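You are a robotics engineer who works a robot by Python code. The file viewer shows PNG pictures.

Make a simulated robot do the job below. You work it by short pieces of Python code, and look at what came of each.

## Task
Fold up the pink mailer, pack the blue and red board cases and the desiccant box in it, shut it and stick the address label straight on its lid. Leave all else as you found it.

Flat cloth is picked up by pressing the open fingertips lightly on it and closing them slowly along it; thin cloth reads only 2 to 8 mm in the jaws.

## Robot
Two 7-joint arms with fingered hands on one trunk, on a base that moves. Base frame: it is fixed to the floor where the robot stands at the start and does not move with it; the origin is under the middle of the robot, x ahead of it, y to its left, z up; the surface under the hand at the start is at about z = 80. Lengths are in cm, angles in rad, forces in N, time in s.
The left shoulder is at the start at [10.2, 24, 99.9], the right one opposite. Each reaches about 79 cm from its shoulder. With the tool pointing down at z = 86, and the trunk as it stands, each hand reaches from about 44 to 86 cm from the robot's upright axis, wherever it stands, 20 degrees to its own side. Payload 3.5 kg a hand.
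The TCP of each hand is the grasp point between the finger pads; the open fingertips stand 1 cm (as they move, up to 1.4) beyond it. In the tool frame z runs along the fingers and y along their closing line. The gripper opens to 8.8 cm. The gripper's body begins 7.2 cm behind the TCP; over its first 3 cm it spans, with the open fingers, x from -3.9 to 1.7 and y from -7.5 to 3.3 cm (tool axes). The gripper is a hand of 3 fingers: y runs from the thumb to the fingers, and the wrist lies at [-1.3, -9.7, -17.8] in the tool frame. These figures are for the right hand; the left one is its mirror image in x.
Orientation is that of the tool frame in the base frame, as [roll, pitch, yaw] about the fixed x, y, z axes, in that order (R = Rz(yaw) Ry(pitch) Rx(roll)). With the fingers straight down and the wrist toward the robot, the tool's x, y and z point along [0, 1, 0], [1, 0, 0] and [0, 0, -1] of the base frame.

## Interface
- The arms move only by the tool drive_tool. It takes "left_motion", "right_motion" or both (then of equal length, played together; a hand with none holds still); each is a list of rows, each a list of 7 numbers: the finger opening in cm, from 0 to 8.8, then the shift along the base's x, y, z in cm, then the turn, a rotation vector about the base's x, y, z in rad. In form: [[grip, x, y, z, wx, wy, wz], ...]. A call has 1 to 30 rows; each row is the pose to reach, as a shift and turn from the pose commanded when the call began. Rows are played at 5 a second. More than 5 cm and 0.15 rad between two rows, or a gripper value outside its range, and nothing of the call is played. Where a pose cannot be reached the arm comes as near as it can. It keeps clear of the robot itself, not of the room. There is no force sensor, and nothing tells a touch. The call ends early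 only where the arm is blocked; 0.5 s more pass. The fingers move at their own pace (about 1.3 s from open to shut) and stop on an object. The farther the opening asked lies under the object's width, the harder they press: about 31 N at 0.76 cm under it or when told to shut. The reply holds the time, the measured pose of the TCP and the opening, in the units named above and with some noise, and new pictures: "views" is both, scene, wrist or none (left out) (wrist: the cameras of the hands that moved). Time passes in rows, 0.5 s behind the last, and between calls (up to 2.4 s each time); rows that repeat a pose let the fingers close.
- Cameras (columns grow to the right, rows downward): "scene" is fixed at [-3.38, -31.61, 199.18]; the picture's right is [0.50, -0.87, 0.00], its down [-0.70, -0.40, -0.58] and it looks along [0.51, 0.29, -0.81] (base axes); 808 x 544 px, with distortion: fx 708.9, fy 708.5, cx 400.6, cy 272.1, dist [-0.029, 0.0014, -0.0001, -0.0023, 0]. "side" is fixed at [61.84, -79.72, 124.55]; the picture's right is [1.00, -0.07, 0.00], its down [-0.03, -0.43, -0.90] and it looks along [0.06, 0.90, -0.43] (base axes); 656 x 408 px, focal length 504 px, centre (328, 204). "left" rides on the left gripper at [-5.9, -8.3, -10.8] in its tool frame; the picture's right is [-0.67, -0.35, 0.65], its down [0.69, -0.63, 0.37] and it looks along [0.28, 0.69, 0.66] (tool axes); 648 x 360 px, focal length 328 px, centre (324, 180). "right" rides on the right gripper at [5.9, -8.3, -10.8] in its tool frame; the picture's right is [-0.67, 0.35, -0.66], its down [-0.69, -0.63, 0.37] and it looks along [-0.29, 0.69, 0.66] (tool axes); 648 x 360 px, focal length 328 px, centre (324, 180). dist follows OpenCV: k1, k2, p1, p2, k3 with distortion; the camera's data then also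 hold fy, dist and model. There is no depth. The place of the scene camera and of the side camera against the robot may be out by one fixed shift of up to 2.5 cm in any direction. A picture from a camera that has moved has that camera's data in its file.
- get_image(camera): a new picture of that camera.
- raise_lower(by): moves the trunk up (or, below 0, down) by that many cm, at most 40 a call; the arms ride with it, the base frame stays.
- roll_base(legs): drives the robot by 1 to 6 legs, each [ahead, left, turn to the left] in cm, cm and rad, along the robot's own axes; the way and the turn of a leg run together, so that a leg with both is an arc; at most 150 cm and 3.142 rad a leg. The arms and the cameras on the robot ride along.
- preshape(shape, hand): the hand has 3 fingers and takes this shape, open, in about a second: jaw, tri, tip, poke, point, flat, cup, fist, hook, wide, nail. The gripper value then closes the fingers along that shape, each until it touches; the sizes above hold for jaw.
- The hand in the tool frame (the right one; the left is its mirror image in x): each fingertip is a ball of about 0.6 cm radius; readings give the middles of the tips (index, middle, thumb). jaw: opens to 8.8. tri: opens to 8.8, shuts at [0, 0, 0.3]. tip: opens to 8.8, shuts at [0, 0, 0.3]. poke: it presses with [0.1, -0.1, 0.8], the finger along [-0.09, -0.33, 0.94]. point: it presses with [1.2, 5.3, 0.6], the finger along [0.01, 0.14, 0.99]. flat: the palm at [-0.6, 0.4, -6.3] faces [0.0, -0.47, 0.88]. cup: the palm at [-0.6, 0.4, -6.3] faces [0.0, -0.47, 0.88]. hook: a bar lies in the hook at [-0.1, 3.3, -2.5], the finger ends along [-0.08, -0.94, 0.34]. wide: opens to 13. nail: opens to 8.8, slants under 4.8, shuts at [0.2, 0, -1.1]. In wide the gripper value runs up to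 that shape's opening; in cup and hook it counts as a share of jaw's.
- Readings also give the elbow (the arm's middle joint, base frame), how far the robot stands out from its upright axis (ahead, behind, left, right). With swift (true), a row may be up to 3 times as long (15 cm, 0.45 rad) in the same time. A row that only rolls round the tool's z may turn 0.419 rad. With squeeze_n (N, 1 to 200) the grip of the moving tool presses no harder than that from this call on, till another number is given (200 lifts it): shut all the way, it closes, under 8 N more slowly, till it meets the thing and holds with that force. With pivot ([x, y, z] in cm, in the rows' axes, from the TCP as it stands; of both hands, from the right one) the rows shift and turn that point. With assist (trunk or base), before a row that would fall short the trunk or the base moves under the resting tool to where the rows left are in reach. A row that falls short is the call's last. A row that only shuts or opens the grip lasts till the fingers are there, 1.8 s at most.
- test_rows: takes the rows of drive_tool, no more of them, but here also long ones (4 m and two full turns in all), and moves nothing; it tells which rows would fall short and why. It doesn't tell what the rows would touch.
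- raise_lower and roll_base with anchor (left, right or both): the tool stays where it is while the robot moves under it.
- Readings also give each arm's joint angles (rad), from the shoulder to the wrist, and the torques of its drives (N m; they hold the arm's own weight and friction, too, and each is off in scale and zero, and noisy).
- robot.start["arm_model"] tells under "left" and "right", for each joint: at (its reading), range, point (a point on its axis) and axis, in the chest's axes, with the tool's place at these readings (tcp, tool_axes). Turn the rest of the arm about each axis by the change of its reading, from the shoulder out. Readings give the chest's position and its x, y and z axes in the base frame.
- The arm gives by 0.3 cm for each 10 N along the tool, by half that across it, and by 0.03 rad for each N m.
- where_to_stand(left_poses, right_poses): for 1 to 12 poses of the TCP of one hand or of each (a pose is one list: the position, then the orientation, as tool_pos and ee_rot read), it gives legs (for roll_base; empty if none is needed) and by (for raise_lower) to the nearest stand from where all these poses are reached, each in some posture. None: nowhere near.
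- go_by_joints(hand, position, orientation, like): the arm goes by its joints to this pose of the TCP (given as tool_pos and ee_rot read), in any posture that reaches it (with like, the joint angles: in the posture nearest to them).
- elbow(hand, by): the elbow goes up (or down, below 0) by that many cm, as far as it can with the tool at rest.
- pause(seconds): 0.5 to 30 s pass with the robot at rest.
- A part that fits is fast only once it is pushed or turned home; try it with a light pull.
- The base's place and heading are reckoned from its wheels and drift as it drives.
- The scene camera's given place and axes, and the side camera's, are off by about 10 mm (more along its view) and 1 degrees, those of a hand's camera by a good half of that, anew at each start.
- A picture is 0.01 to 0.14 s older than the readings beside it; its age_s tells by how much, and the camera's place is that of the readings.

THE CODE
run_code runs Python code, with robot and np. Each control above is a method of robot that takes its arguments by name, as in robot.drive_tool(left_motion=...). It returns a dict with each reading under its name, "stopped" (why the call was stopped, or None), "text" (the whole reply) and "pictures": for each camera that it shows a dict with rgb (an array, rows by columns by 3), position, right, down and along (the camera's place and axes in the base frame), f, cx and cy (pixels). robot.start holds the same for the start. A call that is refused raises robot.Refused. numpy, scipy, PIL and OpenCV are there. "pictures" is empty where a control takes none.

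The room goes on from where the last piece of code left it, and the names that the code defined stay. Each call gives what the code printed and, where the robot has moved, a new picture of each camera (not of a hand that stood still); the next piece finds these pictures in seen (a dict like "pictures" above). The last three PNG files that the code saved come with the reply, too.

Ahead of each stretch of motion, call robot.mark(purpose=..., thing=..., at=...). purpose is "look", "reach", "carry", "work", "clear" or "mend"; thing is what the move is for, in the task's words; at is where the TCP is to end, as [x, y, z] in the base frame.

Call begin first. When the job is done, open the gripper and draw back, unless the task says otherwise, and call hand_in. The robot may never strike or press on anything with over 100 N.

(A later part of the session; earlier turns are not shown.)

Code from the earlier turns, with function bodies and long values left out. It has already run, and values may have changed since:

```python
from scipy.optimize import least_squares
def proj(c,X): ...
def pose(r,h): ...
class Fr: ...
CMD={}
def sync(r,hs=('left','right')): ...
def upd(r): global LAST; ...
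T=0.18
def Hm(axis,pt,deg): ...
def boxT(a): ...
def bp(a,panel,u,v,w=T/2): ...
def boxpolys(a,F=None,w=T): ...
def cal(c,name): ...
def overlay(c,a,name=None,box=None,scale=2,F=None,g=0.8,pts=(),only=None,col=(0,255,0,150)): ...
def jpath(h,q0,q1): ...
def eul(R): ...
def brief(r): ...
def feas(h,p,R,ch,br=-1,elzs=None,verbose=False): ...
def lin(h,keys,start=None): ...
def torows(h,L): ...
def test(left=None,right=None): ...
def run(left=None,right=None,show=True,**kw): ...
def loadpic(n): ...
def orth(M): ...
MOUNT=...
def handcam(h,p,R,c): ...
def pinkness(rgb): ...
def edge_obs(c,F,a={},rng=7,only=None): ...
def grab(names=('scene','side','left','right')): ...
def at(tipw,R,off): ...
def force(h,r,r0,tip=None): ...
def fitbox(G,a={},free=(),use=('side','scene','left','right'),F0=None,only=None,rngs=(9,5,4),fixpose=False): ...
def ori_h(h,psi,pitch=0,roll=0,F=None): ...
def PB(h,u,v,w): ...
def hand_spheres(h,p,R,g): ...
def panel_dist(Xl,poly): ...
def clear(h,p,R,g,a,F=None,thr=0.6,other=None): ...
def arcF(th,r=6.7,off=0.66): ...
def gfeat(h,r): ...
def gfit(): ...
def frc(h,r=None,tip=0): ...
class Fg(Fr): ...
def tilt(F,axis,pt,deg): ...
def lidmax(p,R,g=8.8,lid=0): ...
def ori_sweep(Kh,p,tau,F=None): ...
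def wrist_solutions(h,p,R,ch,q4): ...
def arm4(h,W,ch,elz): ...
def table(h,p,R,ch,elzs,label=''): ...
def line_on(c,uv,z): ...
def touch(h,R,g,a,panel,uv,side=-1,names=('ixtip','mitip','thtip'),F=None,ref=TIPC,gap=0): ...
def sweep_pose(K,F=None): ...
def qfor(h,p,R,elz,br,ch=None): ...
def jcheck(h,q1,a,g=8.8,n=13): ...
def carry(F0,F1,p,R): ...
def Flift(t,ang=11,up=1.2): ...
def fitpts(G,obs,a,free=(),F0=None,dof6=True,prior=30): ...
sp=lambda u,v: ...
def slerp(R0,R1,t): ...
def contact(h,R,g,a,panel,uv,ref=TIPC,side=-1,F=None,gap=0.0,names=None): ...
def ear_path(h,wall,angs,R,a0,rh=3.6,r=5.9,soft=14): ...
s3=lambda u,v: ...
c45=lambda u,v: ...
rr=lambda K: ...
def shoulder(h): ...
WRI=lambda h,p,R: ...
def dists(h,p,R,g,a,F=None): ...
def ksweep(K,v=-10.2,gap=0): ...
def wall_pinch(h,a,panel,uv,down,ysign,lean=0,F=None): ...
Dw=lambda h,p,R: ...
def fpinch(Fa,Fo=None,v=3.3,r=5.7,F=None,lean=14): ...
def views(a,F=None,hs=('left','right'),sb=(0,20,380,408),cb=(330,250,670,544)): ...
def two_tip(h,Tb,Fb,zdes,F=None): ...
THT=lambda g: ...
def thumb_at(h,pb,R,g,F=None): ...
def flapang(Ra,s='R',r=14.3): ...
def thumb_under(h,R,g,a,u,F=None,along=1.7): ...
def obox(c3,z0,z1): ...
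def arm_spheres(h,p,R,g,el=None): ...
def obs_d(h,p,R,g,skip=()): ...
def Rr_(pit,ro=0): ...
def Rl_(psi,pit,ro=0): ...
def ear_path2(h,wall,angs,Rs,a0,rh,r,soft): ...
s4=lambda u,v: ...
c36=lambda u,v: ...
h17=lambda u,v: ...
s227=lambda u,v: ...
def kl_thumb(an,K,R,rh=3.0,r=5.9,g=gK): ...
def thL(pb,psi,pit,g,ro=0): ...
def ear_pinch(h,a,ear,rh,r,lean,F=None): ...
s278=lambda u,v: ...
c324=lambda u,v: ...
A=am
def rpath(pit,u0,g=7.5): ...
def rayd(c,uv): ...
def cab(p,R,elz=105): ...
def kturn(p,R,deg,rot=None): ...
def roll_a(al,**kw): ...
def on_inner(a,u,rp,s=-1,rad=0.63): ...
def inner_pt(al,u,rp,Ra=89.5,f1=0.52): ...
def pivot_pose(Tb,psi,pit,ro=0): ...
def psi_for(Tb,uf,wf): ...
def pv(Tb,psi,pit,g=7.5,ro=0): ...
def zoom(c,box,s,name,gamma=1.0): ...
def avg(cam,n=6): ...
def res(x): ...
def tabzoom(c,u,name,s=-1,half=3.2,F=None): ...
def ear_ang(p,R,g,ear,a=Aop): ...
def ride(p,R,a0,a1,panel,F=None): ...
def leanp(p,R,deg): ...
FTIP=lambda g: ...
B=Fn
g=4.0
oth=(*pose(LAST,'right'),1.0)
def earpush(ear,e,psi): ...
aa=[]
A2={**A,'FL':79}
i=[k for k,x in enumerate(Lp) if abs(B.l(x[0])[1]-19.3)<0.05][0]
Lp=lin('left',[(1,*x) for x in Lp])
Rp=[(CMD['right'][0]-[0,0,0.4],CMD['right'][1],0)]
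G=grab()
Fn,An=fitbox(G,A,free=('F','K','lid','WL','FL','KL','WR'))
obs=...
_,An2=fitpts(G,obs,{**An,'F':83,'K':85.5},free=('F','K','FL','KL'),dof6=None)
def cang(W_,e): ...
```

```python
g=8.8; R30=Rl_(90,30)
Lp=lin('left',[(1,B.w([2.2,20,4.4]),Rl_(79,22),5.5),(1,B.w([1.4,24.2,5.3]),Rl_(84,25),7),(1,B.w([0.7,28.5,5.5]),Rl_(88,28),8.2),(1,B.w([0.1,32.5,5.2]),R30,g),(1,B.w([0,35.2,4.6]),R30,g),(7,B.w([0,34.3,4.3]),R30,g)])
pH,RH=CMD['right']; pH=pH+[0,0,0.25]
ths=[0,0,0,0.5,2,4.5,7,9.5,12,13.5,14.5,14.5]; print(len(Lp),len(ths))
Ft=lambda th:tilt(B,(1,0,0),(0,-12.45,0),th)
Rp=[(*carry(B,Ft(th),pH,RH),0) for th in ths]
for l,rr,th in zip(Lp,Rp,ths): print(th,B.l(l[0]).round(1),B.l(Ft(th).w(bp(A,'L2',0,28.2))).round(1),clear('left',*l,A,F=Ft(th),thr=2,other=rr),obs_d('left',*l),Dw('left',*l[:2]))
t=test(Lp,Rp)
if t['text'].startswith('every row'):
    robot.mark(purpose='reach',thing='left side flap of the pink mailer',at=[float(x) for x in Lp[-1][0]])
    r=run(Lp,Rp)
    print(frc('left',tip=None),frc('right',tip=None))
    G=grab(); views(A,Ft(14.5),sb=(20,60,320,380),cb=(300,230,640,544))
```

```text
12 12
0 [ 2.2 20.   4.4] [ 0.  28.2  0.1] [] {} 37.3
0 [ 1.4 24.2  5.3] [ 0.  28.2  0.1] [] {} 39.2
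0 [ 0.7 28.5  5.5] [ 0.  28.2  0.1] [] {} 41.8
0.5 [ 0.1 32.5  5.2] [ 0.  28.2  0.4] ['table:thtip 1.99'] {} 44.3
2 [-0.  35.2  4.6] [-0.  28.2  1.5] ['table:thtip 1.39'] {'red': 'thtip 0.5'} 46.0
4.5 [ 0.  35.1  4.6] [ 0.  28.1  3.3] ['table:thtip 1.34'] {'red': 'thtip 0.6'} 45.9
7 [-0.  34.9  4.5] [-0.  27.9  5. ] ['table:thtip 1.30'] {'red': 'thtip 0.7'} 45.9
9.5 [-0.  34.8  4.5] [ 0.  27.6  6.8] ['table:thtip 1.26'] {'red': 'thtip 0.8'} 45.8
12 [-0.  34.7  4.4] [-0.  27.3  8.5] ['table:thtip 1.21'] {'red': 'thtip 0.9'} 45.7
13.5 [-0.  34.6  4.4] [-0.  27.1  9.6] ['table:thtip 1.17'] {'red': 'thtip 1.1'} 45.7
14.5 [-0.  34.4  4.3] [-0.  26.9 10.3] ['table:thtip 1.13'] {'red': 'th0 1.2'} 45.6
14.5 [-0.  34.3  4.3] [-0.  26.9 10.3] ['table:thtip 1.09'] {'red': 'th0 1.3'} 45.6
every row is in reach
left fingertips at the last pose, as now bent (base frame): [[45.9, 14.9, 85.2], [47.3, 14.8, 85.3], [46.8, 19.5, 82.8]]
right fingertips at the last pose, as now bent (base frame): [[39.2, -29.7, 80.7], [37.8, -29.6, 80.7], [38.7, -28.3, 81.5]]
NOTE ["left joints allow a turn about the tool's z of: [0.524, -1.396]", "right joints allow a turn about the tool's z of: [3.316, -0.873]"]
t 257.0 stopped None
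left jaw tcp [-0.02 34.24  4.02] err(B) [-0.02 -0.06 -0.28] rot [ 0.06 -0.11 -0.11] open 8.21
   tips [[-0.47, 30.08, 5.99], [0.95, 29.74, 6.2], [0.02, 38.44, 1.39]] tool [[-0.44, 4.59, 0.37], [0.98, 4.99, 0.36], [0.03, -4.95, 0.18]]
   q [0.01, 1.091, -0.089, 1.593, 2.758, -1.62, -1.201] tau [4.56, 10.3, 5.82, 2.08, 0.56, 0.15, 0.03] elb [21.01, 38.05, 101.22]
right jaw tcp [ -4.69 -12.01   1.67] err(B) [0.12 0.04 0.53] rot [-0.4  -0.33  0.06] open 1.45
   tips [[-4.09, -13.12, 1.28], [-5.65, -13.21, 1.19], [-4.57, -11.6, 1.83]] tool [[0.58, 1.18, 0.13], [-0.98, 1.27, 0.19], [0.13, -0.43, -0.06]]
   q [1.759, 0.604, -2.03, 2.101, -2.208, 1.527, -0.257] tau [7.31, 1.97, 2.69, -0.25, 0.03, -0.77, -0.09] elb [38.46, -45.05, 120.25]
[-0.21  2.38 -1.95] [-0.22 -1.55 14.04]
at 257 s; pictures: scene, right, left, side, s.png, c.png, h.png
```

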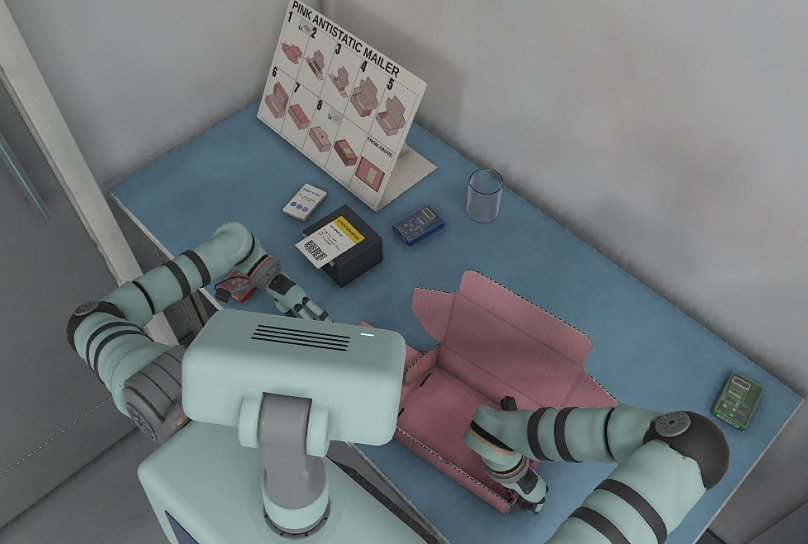

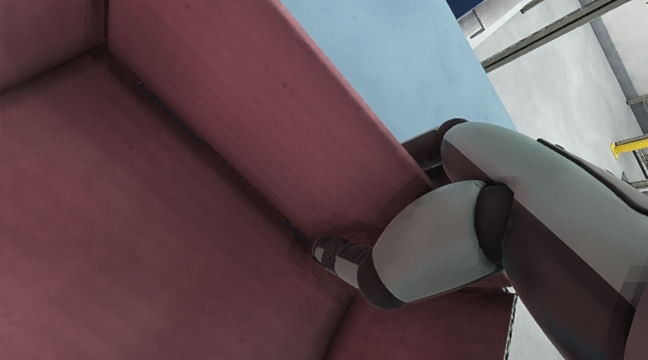

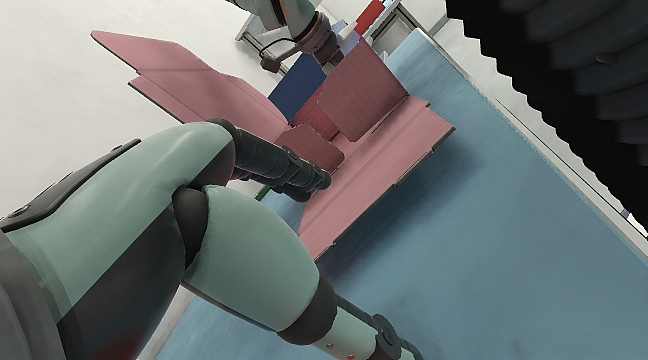

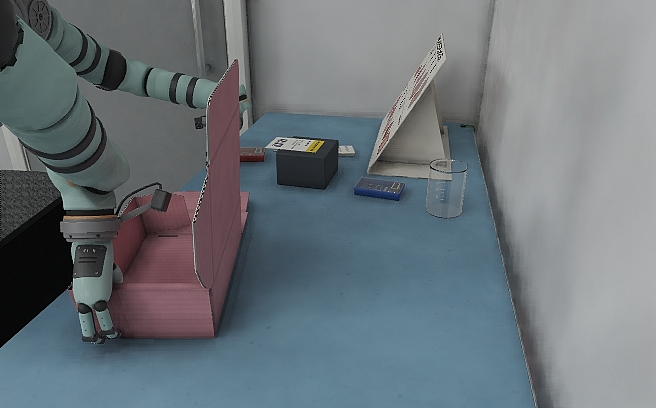

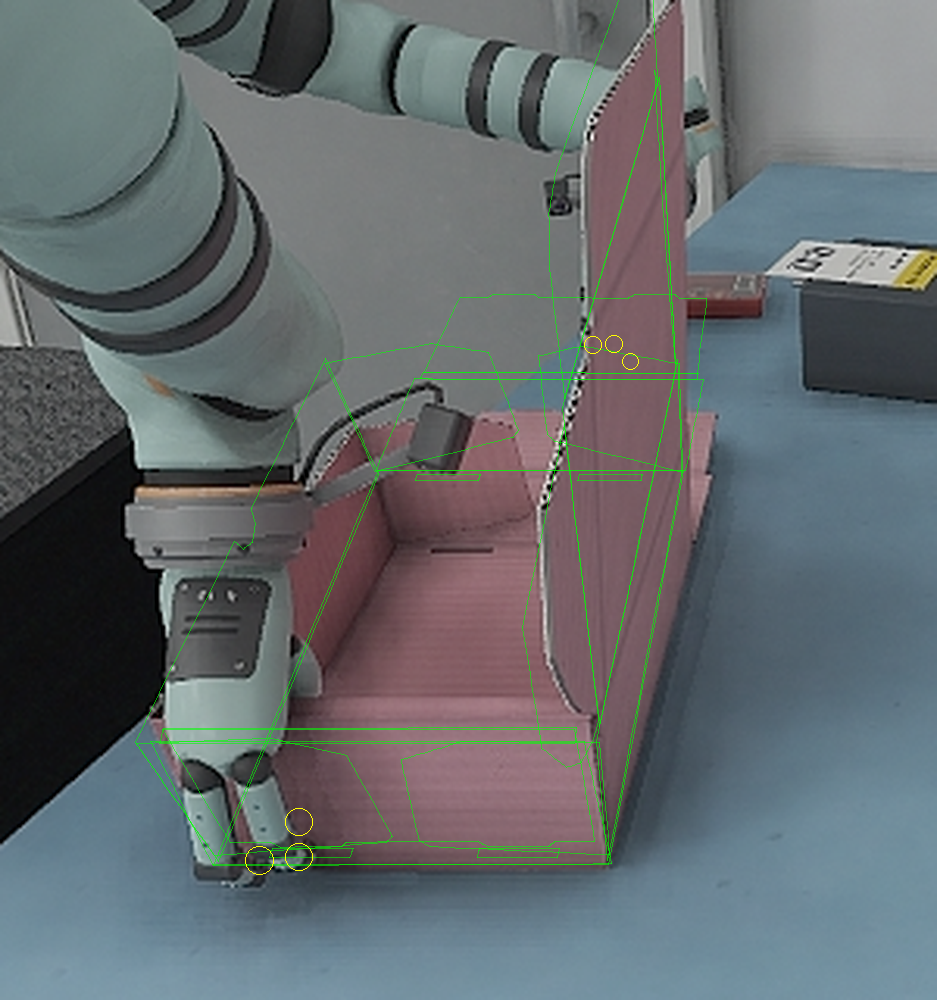

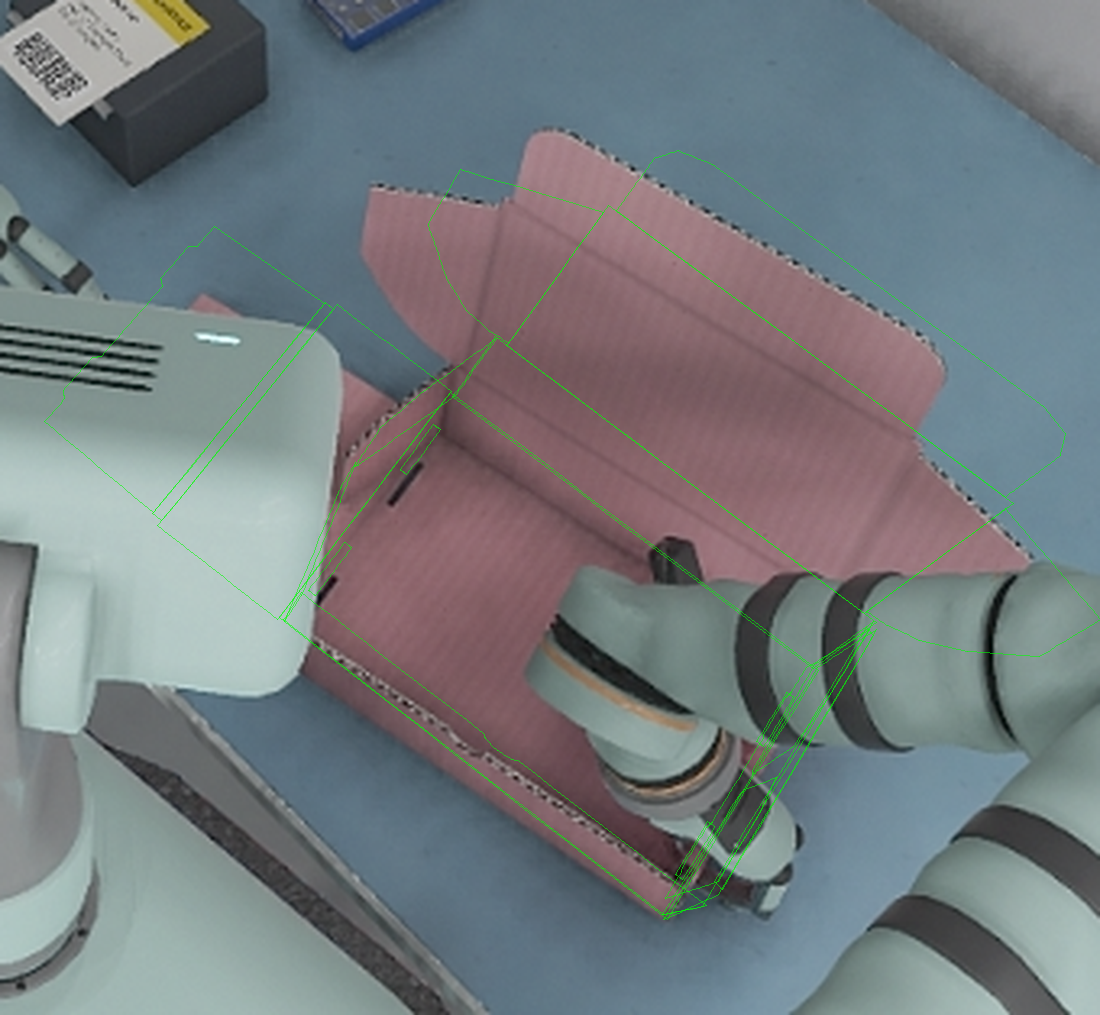

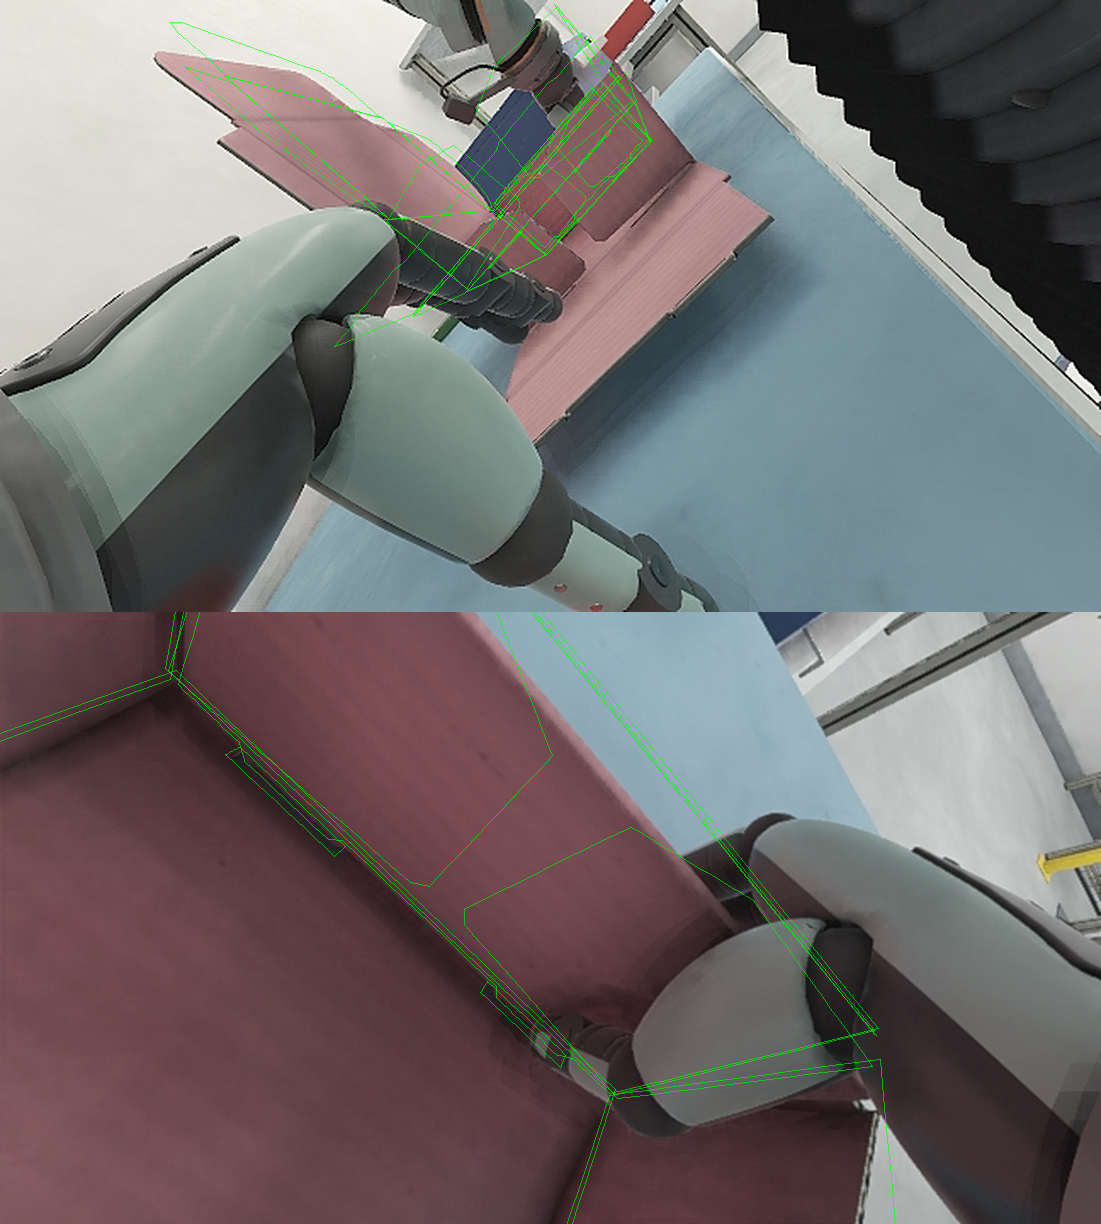

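```python
def ftilt(G,obs,a,free=()):
    def mk(x): return tilt(Fr(B.o+B.R@np.array([x[0],x[1],0]),B.yaw+x[2]/57.3),(1,0,0),(0,-12.45,0),x[3]),{**a,**dict(zip(free,x[4:]))}
    x0=np.r_[0,0,0,5,[a.get(k,0) for k in free]]
    def res(x):
        F,aa=mk(x); out=[]
        for c,k,uv,px in obs: out+=list((proj(G[c],F.w(bp(aa,k,*uv,T)))-px)/(2.5 if c in MOUNT else 0.8))
        return np.r_[out,x[:2]/0.3,x[2]/2,(x[4:]-x0[4:])/10]
    s=least_squares(res,x0,loss='soft_l1'); print(s.x.round(2),np.abs(s.fun[:2*len(obs)]).reshape(-1,2).max(1).round(1)); return (*mk(s.x),s.x)
obs=[('left','L2',(-7.45,28.2),(453,127)),('left','L',(-8.15,20.15),(430,102)),('left','base',(-8.15,12.3),(409,96)),('left','FL',(-13.9,19.7),(317,101)),('left','L2',(-3,28.55),(397,183)),
('scene','L2',(7.45,28.2),(300+203/3.235,230+295/3.235)),('scene','WL',(28.35,18.05),(300+372/3.235,230+186/3.235)),('side','L2',(7.45,28.2),(20+716*0.32,60+413*0.32)),('side','R',(8.15,-12.3),(20+610*0.32,60+862*0.32))]
Fq,Aq,x=ftilt(G,obs,A,free=('L','WL'))
th0=x[3]; p1,R1_=CMD['right']
Rp=[(*carry(B,Ft(14.5+d),pH,RH),0) for d in(2,5,8,10.5,12,12)]
for rr in Rp: print(B.l(rr[0]).round(2),Dw('right',*rr[:2]),[c for c in clear('right',rr[0]+[0,0,0.5],rr[1],1.0,{},thr=0.8) if c.startswith('table')])
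test(None,Rp)
```

```text
[-0.04  0.03 -0.13  2.83 -0.26 11.15] [0.5 0.4 1.  0.2 0.4 0.7 0.4 0.8 0.9]
[ -4.81 -12.08   1.15] 34.4 ['table:mitip 0.52']
[ -4.81 -12.15   1.17] 33.9 ['table:mitip 0.49']
[ -4.81 -12.21   1.18] 33.5 ['table:mitip 0.45']
[ -4.81 -12.26   1.19] 33.1 ['table:mitip 0.42']
[ -4.81 -12.29   1.2 ] 32.9 ['table:mitip 0.40']
[ -4.81 -12.29   1.2 ] 32.9 ['table:mitip 0.40']
every row is in reach
right fingertips at the last pose, as now bent (base frame): [[39.2, -29.8, 80.7], [37.6, -29.7, 80.7], [38.7, -28.4, 81.5]]
at 257 s; pictures: scene, side
```

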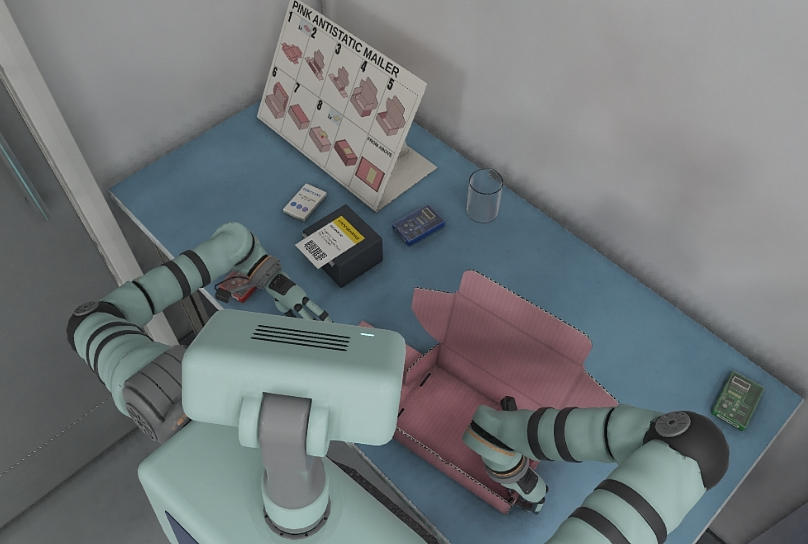

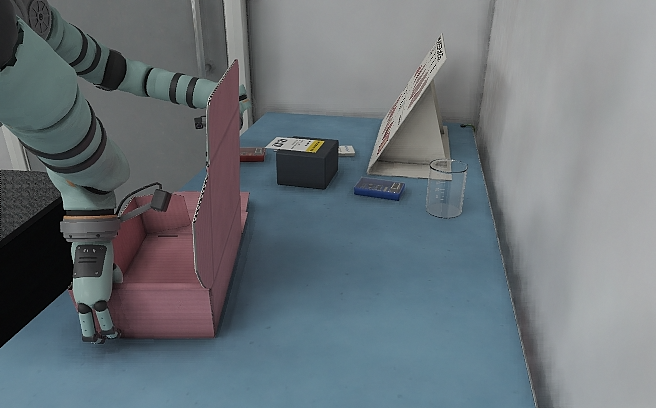

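```python
robot.mark(purpose='work',thing='pink mailer, tilting it to raise the left flap',at=[float(x) for x in Rp[-1][0]])
r=run(None,Rp[:5])
print(frc('left',tip=None),frc('right',tip=None))
G=grab(); views(A,Ft(14.5),sb=(20,60,320,380),cb=(300,230,640,544))
```

```text
NOTE ["right joints allow a turn about the tool's z of: [5.585, -0.524]"]
t 258.3 stopped None
left jaw tcp [-0.03 34.24  4.02] err(B) [-0.03 -0.06 -0.28] rot [ 0.06 -0.11 -0.11] open 8.21
   tips [[-0.48, 30.08, 5.99], [0.94, 29.74, 6.2], [0.01, 38.44, 1.39]] tool [[-0.44, 4.59, 0.37], [0.98, 4.99, 0.36], [0.03, -4.95, 0.18]]
   q [0.01, 1.091, -0.089, 1.59, 2.759, -1.621, -1.201] tau [4.56, 10.0, 5.67, 2.03, 0.63, 0.14, 0.03] elb [21.01, 38.05, 101.22]
right jaw tcp [ -4.68 -12.29   1.68] err(B) [0.13 0.   0.48] rot [-0.6   0.05 -0.11] open 1.45
   tips [[-3.97, -13.28, 1.06], [-5.56, -13.36, 1.03], [-4.56, -11.92, 1.92]] tool [[0.7, 1.17, 0.15], [-0.89, 1.24, 0.14], [0.13, -0.43, -0.06]]
   q [1.689, 0.785, -1.993, 2.176, -2.253, 1.353, -0.265] tau [6.53, 1.39, 3.03, 0.22, 0.06, -0.94, -0.12] elb [36.08, -50.22, 119.9]
[-0.05  2.99 -1.89] [-0.13 -4.78 15.45]
at 258 s; pictures: scene, right, side, s.png, c.png, h.png
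```

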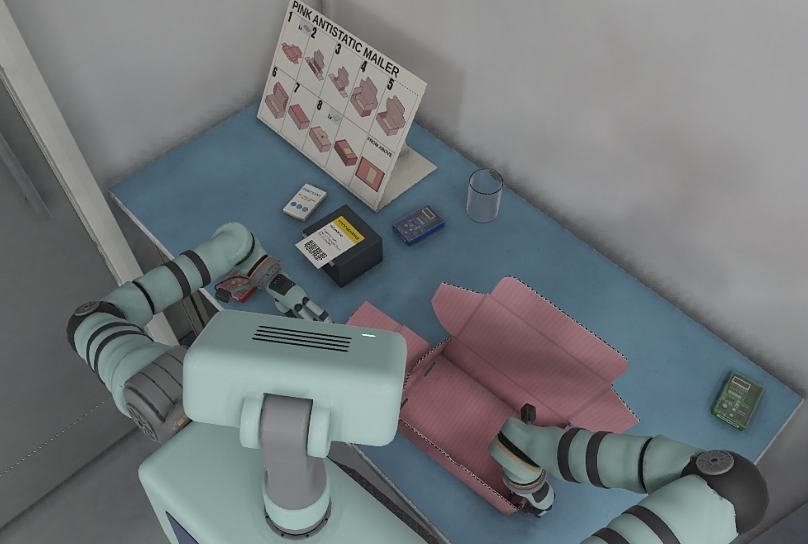

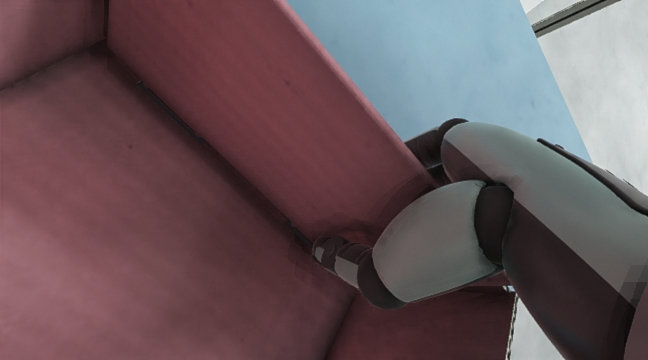

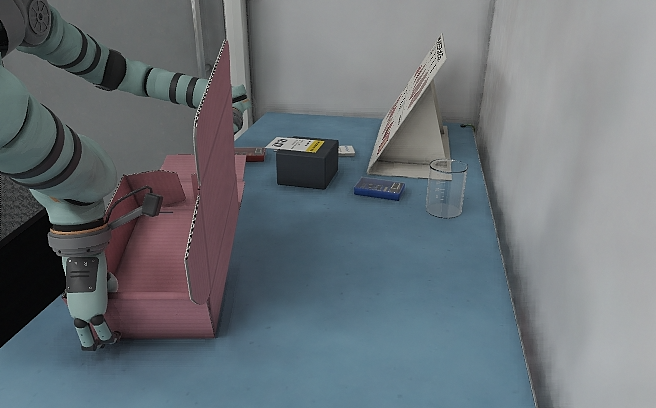

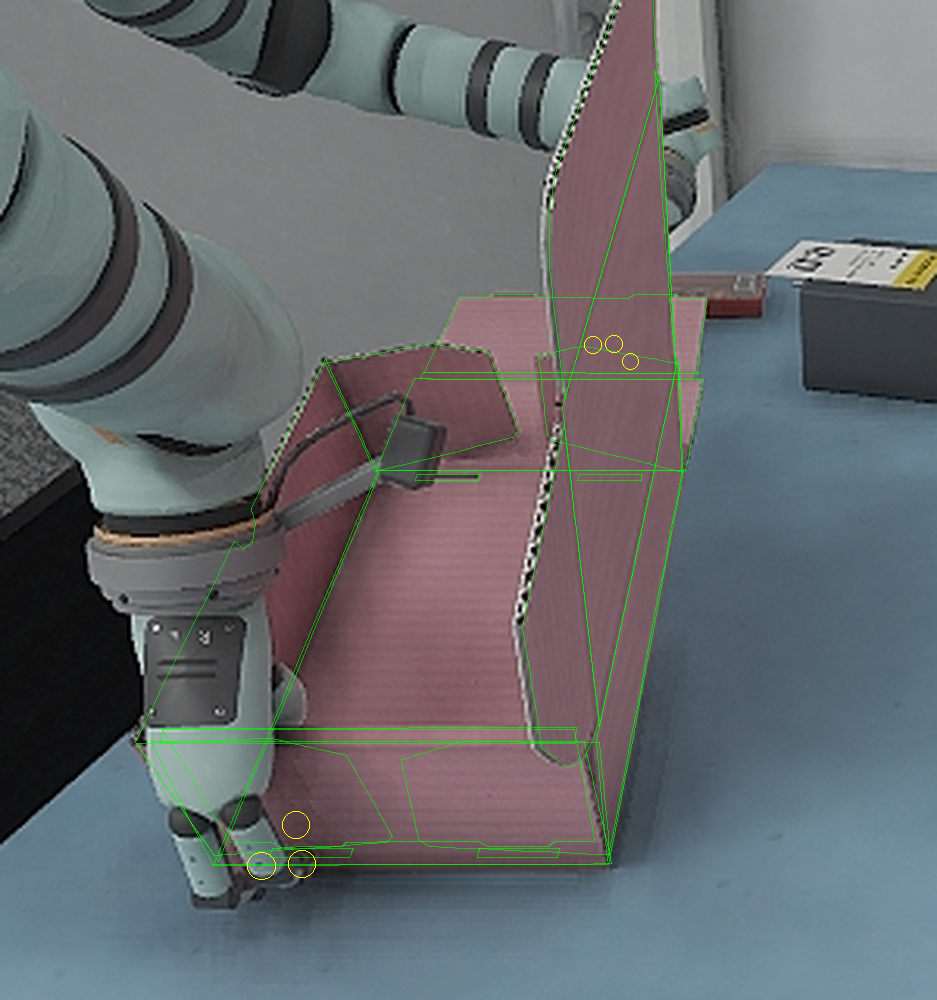

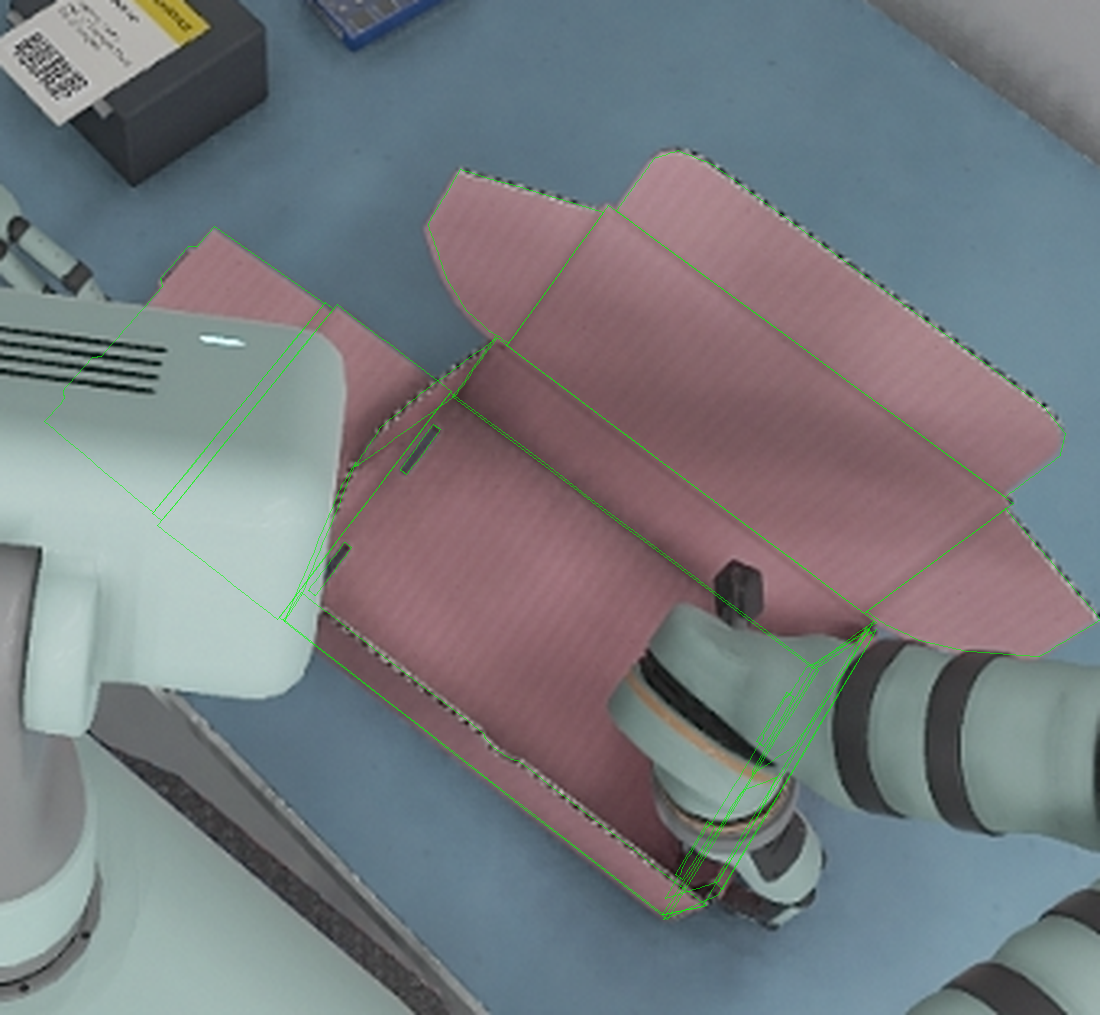

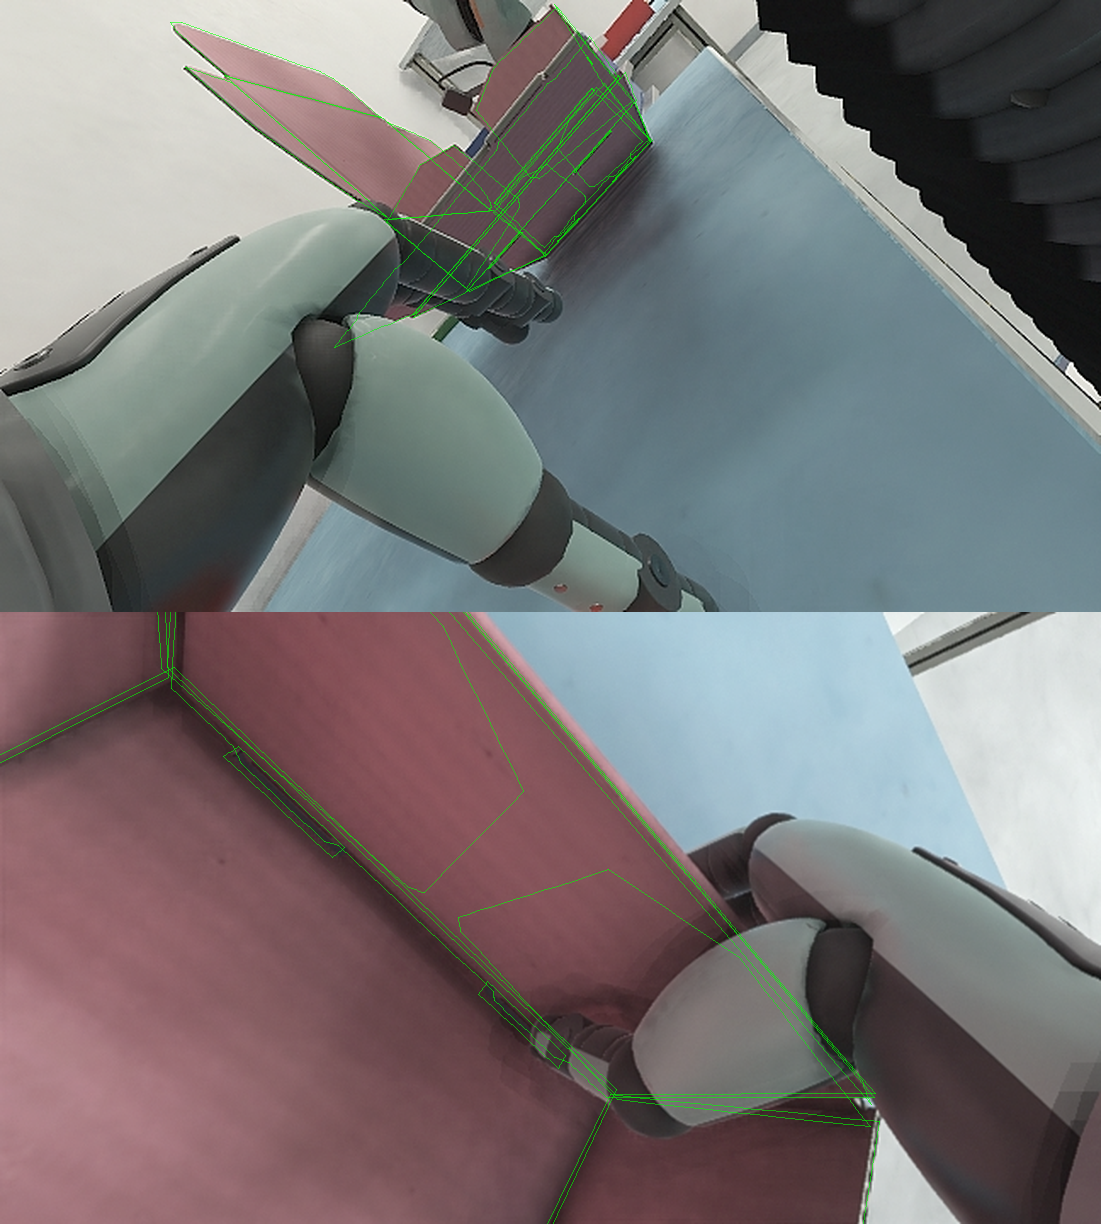

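```python
g=8.8; REF=np.array([0.2,5.92,-2.6])
def fing_edge(a,R,F,u=0.0): 
    return F.w(bp(a,'L2',u,28.2,0.0))-R@REF
def flap_for_height(F,w):
    for La in np.arange(0,80,0.25):
        a={**A,'L':La,'L1':La*0.08,'L2':La*0.07}
        if B.l(F.w(bp(a,'L2',0,28.2,0)))[2]>=w: return a
Lp=[];Rp=[];info=[]
seq=[(14.5,26.5,1.6),(14.5,25,0.3),(14.3,20,-0.1),(14,14,-0.25),(13.5,8,-0.3),(12.5,4.5,-0.3),(10,2,-0.3),(7.5,-0.5,-0.3),(5,-3,-0.3),(2.5,-5.5,-0.25),(0.5,-7.3,-0.2),(0,-7.8,-0.2)]
for th,hr,dv in seq:
    F_=Ft(th); a=flap_for_height(F_,10.15); p=fing_edge(a,R30,F_)+B.R@np.array([0,dv,0])
    Lp.append((p,R30,g)); rr=carry(B,Ft(hr),pH,RH); Rp.append((*rr,0))
    print(th,round(a['L']),B.l(p).round(1),clear('left',p,R30,g,a,F=F_,thr=1.0,other=(*rr,1)),B.l(rr[0]).round(2))
Lp[0]=((Lp[0][0]+CMD['left'][0])/2*0+B.w([0,32.7,4.8]),R30,g)
t=test(Lp,Rp)
if t['text'].startswith('every row'):
    robot.mark(purpose='work',thing='left side flap of the pink mailer',at=[float(x) for x in Lp[-1][0]])
    r=run(Lp,Rp)
    print(frc('left',tip=0),frc('right',tip=None))
    G=grab(); views({**a,'FL':83,'KL':85},sb=(20,60,320,380),cb=(300,230,640,544))
```

```text
14.5 0 [-0.2 32.3  5. ] [] [ -4.81 -12.29   1.2 ]
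14.5 0 [-0.2 31.   5. ] ['L2:ix1 0.17'] [ -4.81 -12.26   1.19]
14.3 0 [-0.2 30.6  5. ] ['L2:ix1 -0.15'] [ -4.81 -12.16   1.17]
14 1 [-0.2 30.5  5. ] ['L2:ix1 -0.25'] [ -4.81 -12.03   1.13]
13.5 2 [-0.2 30.4  5. ] ['L2:ix1 -0.27'] [ -4.81 -11.92   1.08]
12.5 5 [-0.2 30.4  5. ] ['L2:ix1 -0.27'] [ -4.81 -11.85   1.05]
10 11 [-0.2 30.2  5. ] ['L2:ix1 -0.27'] [ -4.81 -11.81   1.02]
7.5 17 [-0.2 29.9  5. ] ['L2:ix1 -0.27'] [ -4.81 -11.76   0.99]
5 24 [-0.2 29.5  5. ] ['L2:ix1 -0.27'] [ -4.81 -11.72   0.96]
2.5 30 [-0.2 28.9  5. ] ['L2:ix1 -0.24'] [ -4.81 -11.68   0.93]
0.5 36 [-0.2 28.4  5. ] ['L2:ix1 -0.21'] [ -4.81 -11.65   0.91]
0 37 [-0.2 28.2  5. ] ['L2:ix1 -0.21'] [ -4.81 -11.64   0.9 ]
every row is in reach
left fingertips at the last pose, as now bent (base frame): [[45.2, 7.1, 86.9], [46.5, 6.6, 87.1], [46.3, 15.5, 82.4]]
right fingertips at the last pose, as now bent (base frame): [[39.3, -29.3, 81.1], [37.7, -29.2, 81.0], [38.8, -27.7, 81.0]]
NOTE ["left joints allow a turn about the tool's z of: [3.316, -1.047]", "right joints allow a turn about the tool's z of: [3.665, -1.396]"]
t 260.9 stopped None
left jaw tcp [-0.27 28.23  4.86] err(B) [-0.07  0.02 -0.1 ] rot [-0.06 -0.06 -0.11] open 8.19
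   tips [[-0.72, 24.07, 6.84], [0.68, 23.81, 7.06], [-0.23, 32.42, 2.23]] tool [[-0.44, 4.59, 0.37], [0.96, 4.93, 0.31], [0.03, -4.95, 0.18]]
   q [0.028, 1.04, -0.126, 1.766, 2.601, -1.447, -1.121] tau [4.95, 8.38, 5.5, 3.68, 0.76, 0.32, 0.03] elb [21.34, 37.02, 99.92]
right jaw tcp [ -4.59 -11.45   1.57] err(B) [0.22 0.2  0.67] rot [ 1.72 -0.43 -0.24] open 1.23
   tips [[-4.23, -12.54, 1.58], [-5.62, -12.54, 1.42], [-4.62, -10.97, 1.57]] tool [[0.35, 1.09, 0.13], [-1.04, 1.06, 0.28], [-0.02, -0.47, -0.06]]
   q [1.833, 0.288, -2.105, 1.887, -2.079, 1.794, -0.34] tau [6.37, 0.87, 3.82, -0.6, -0.31, -1.61, -0.32] elb [40.09, -35.32, 119.59]
[ 0.06  4.33 -2.25] [ 0.33 -2.89 15.95]
at 261 s; pictures: scene, right, left, side, s.png, c.png, h.png
```

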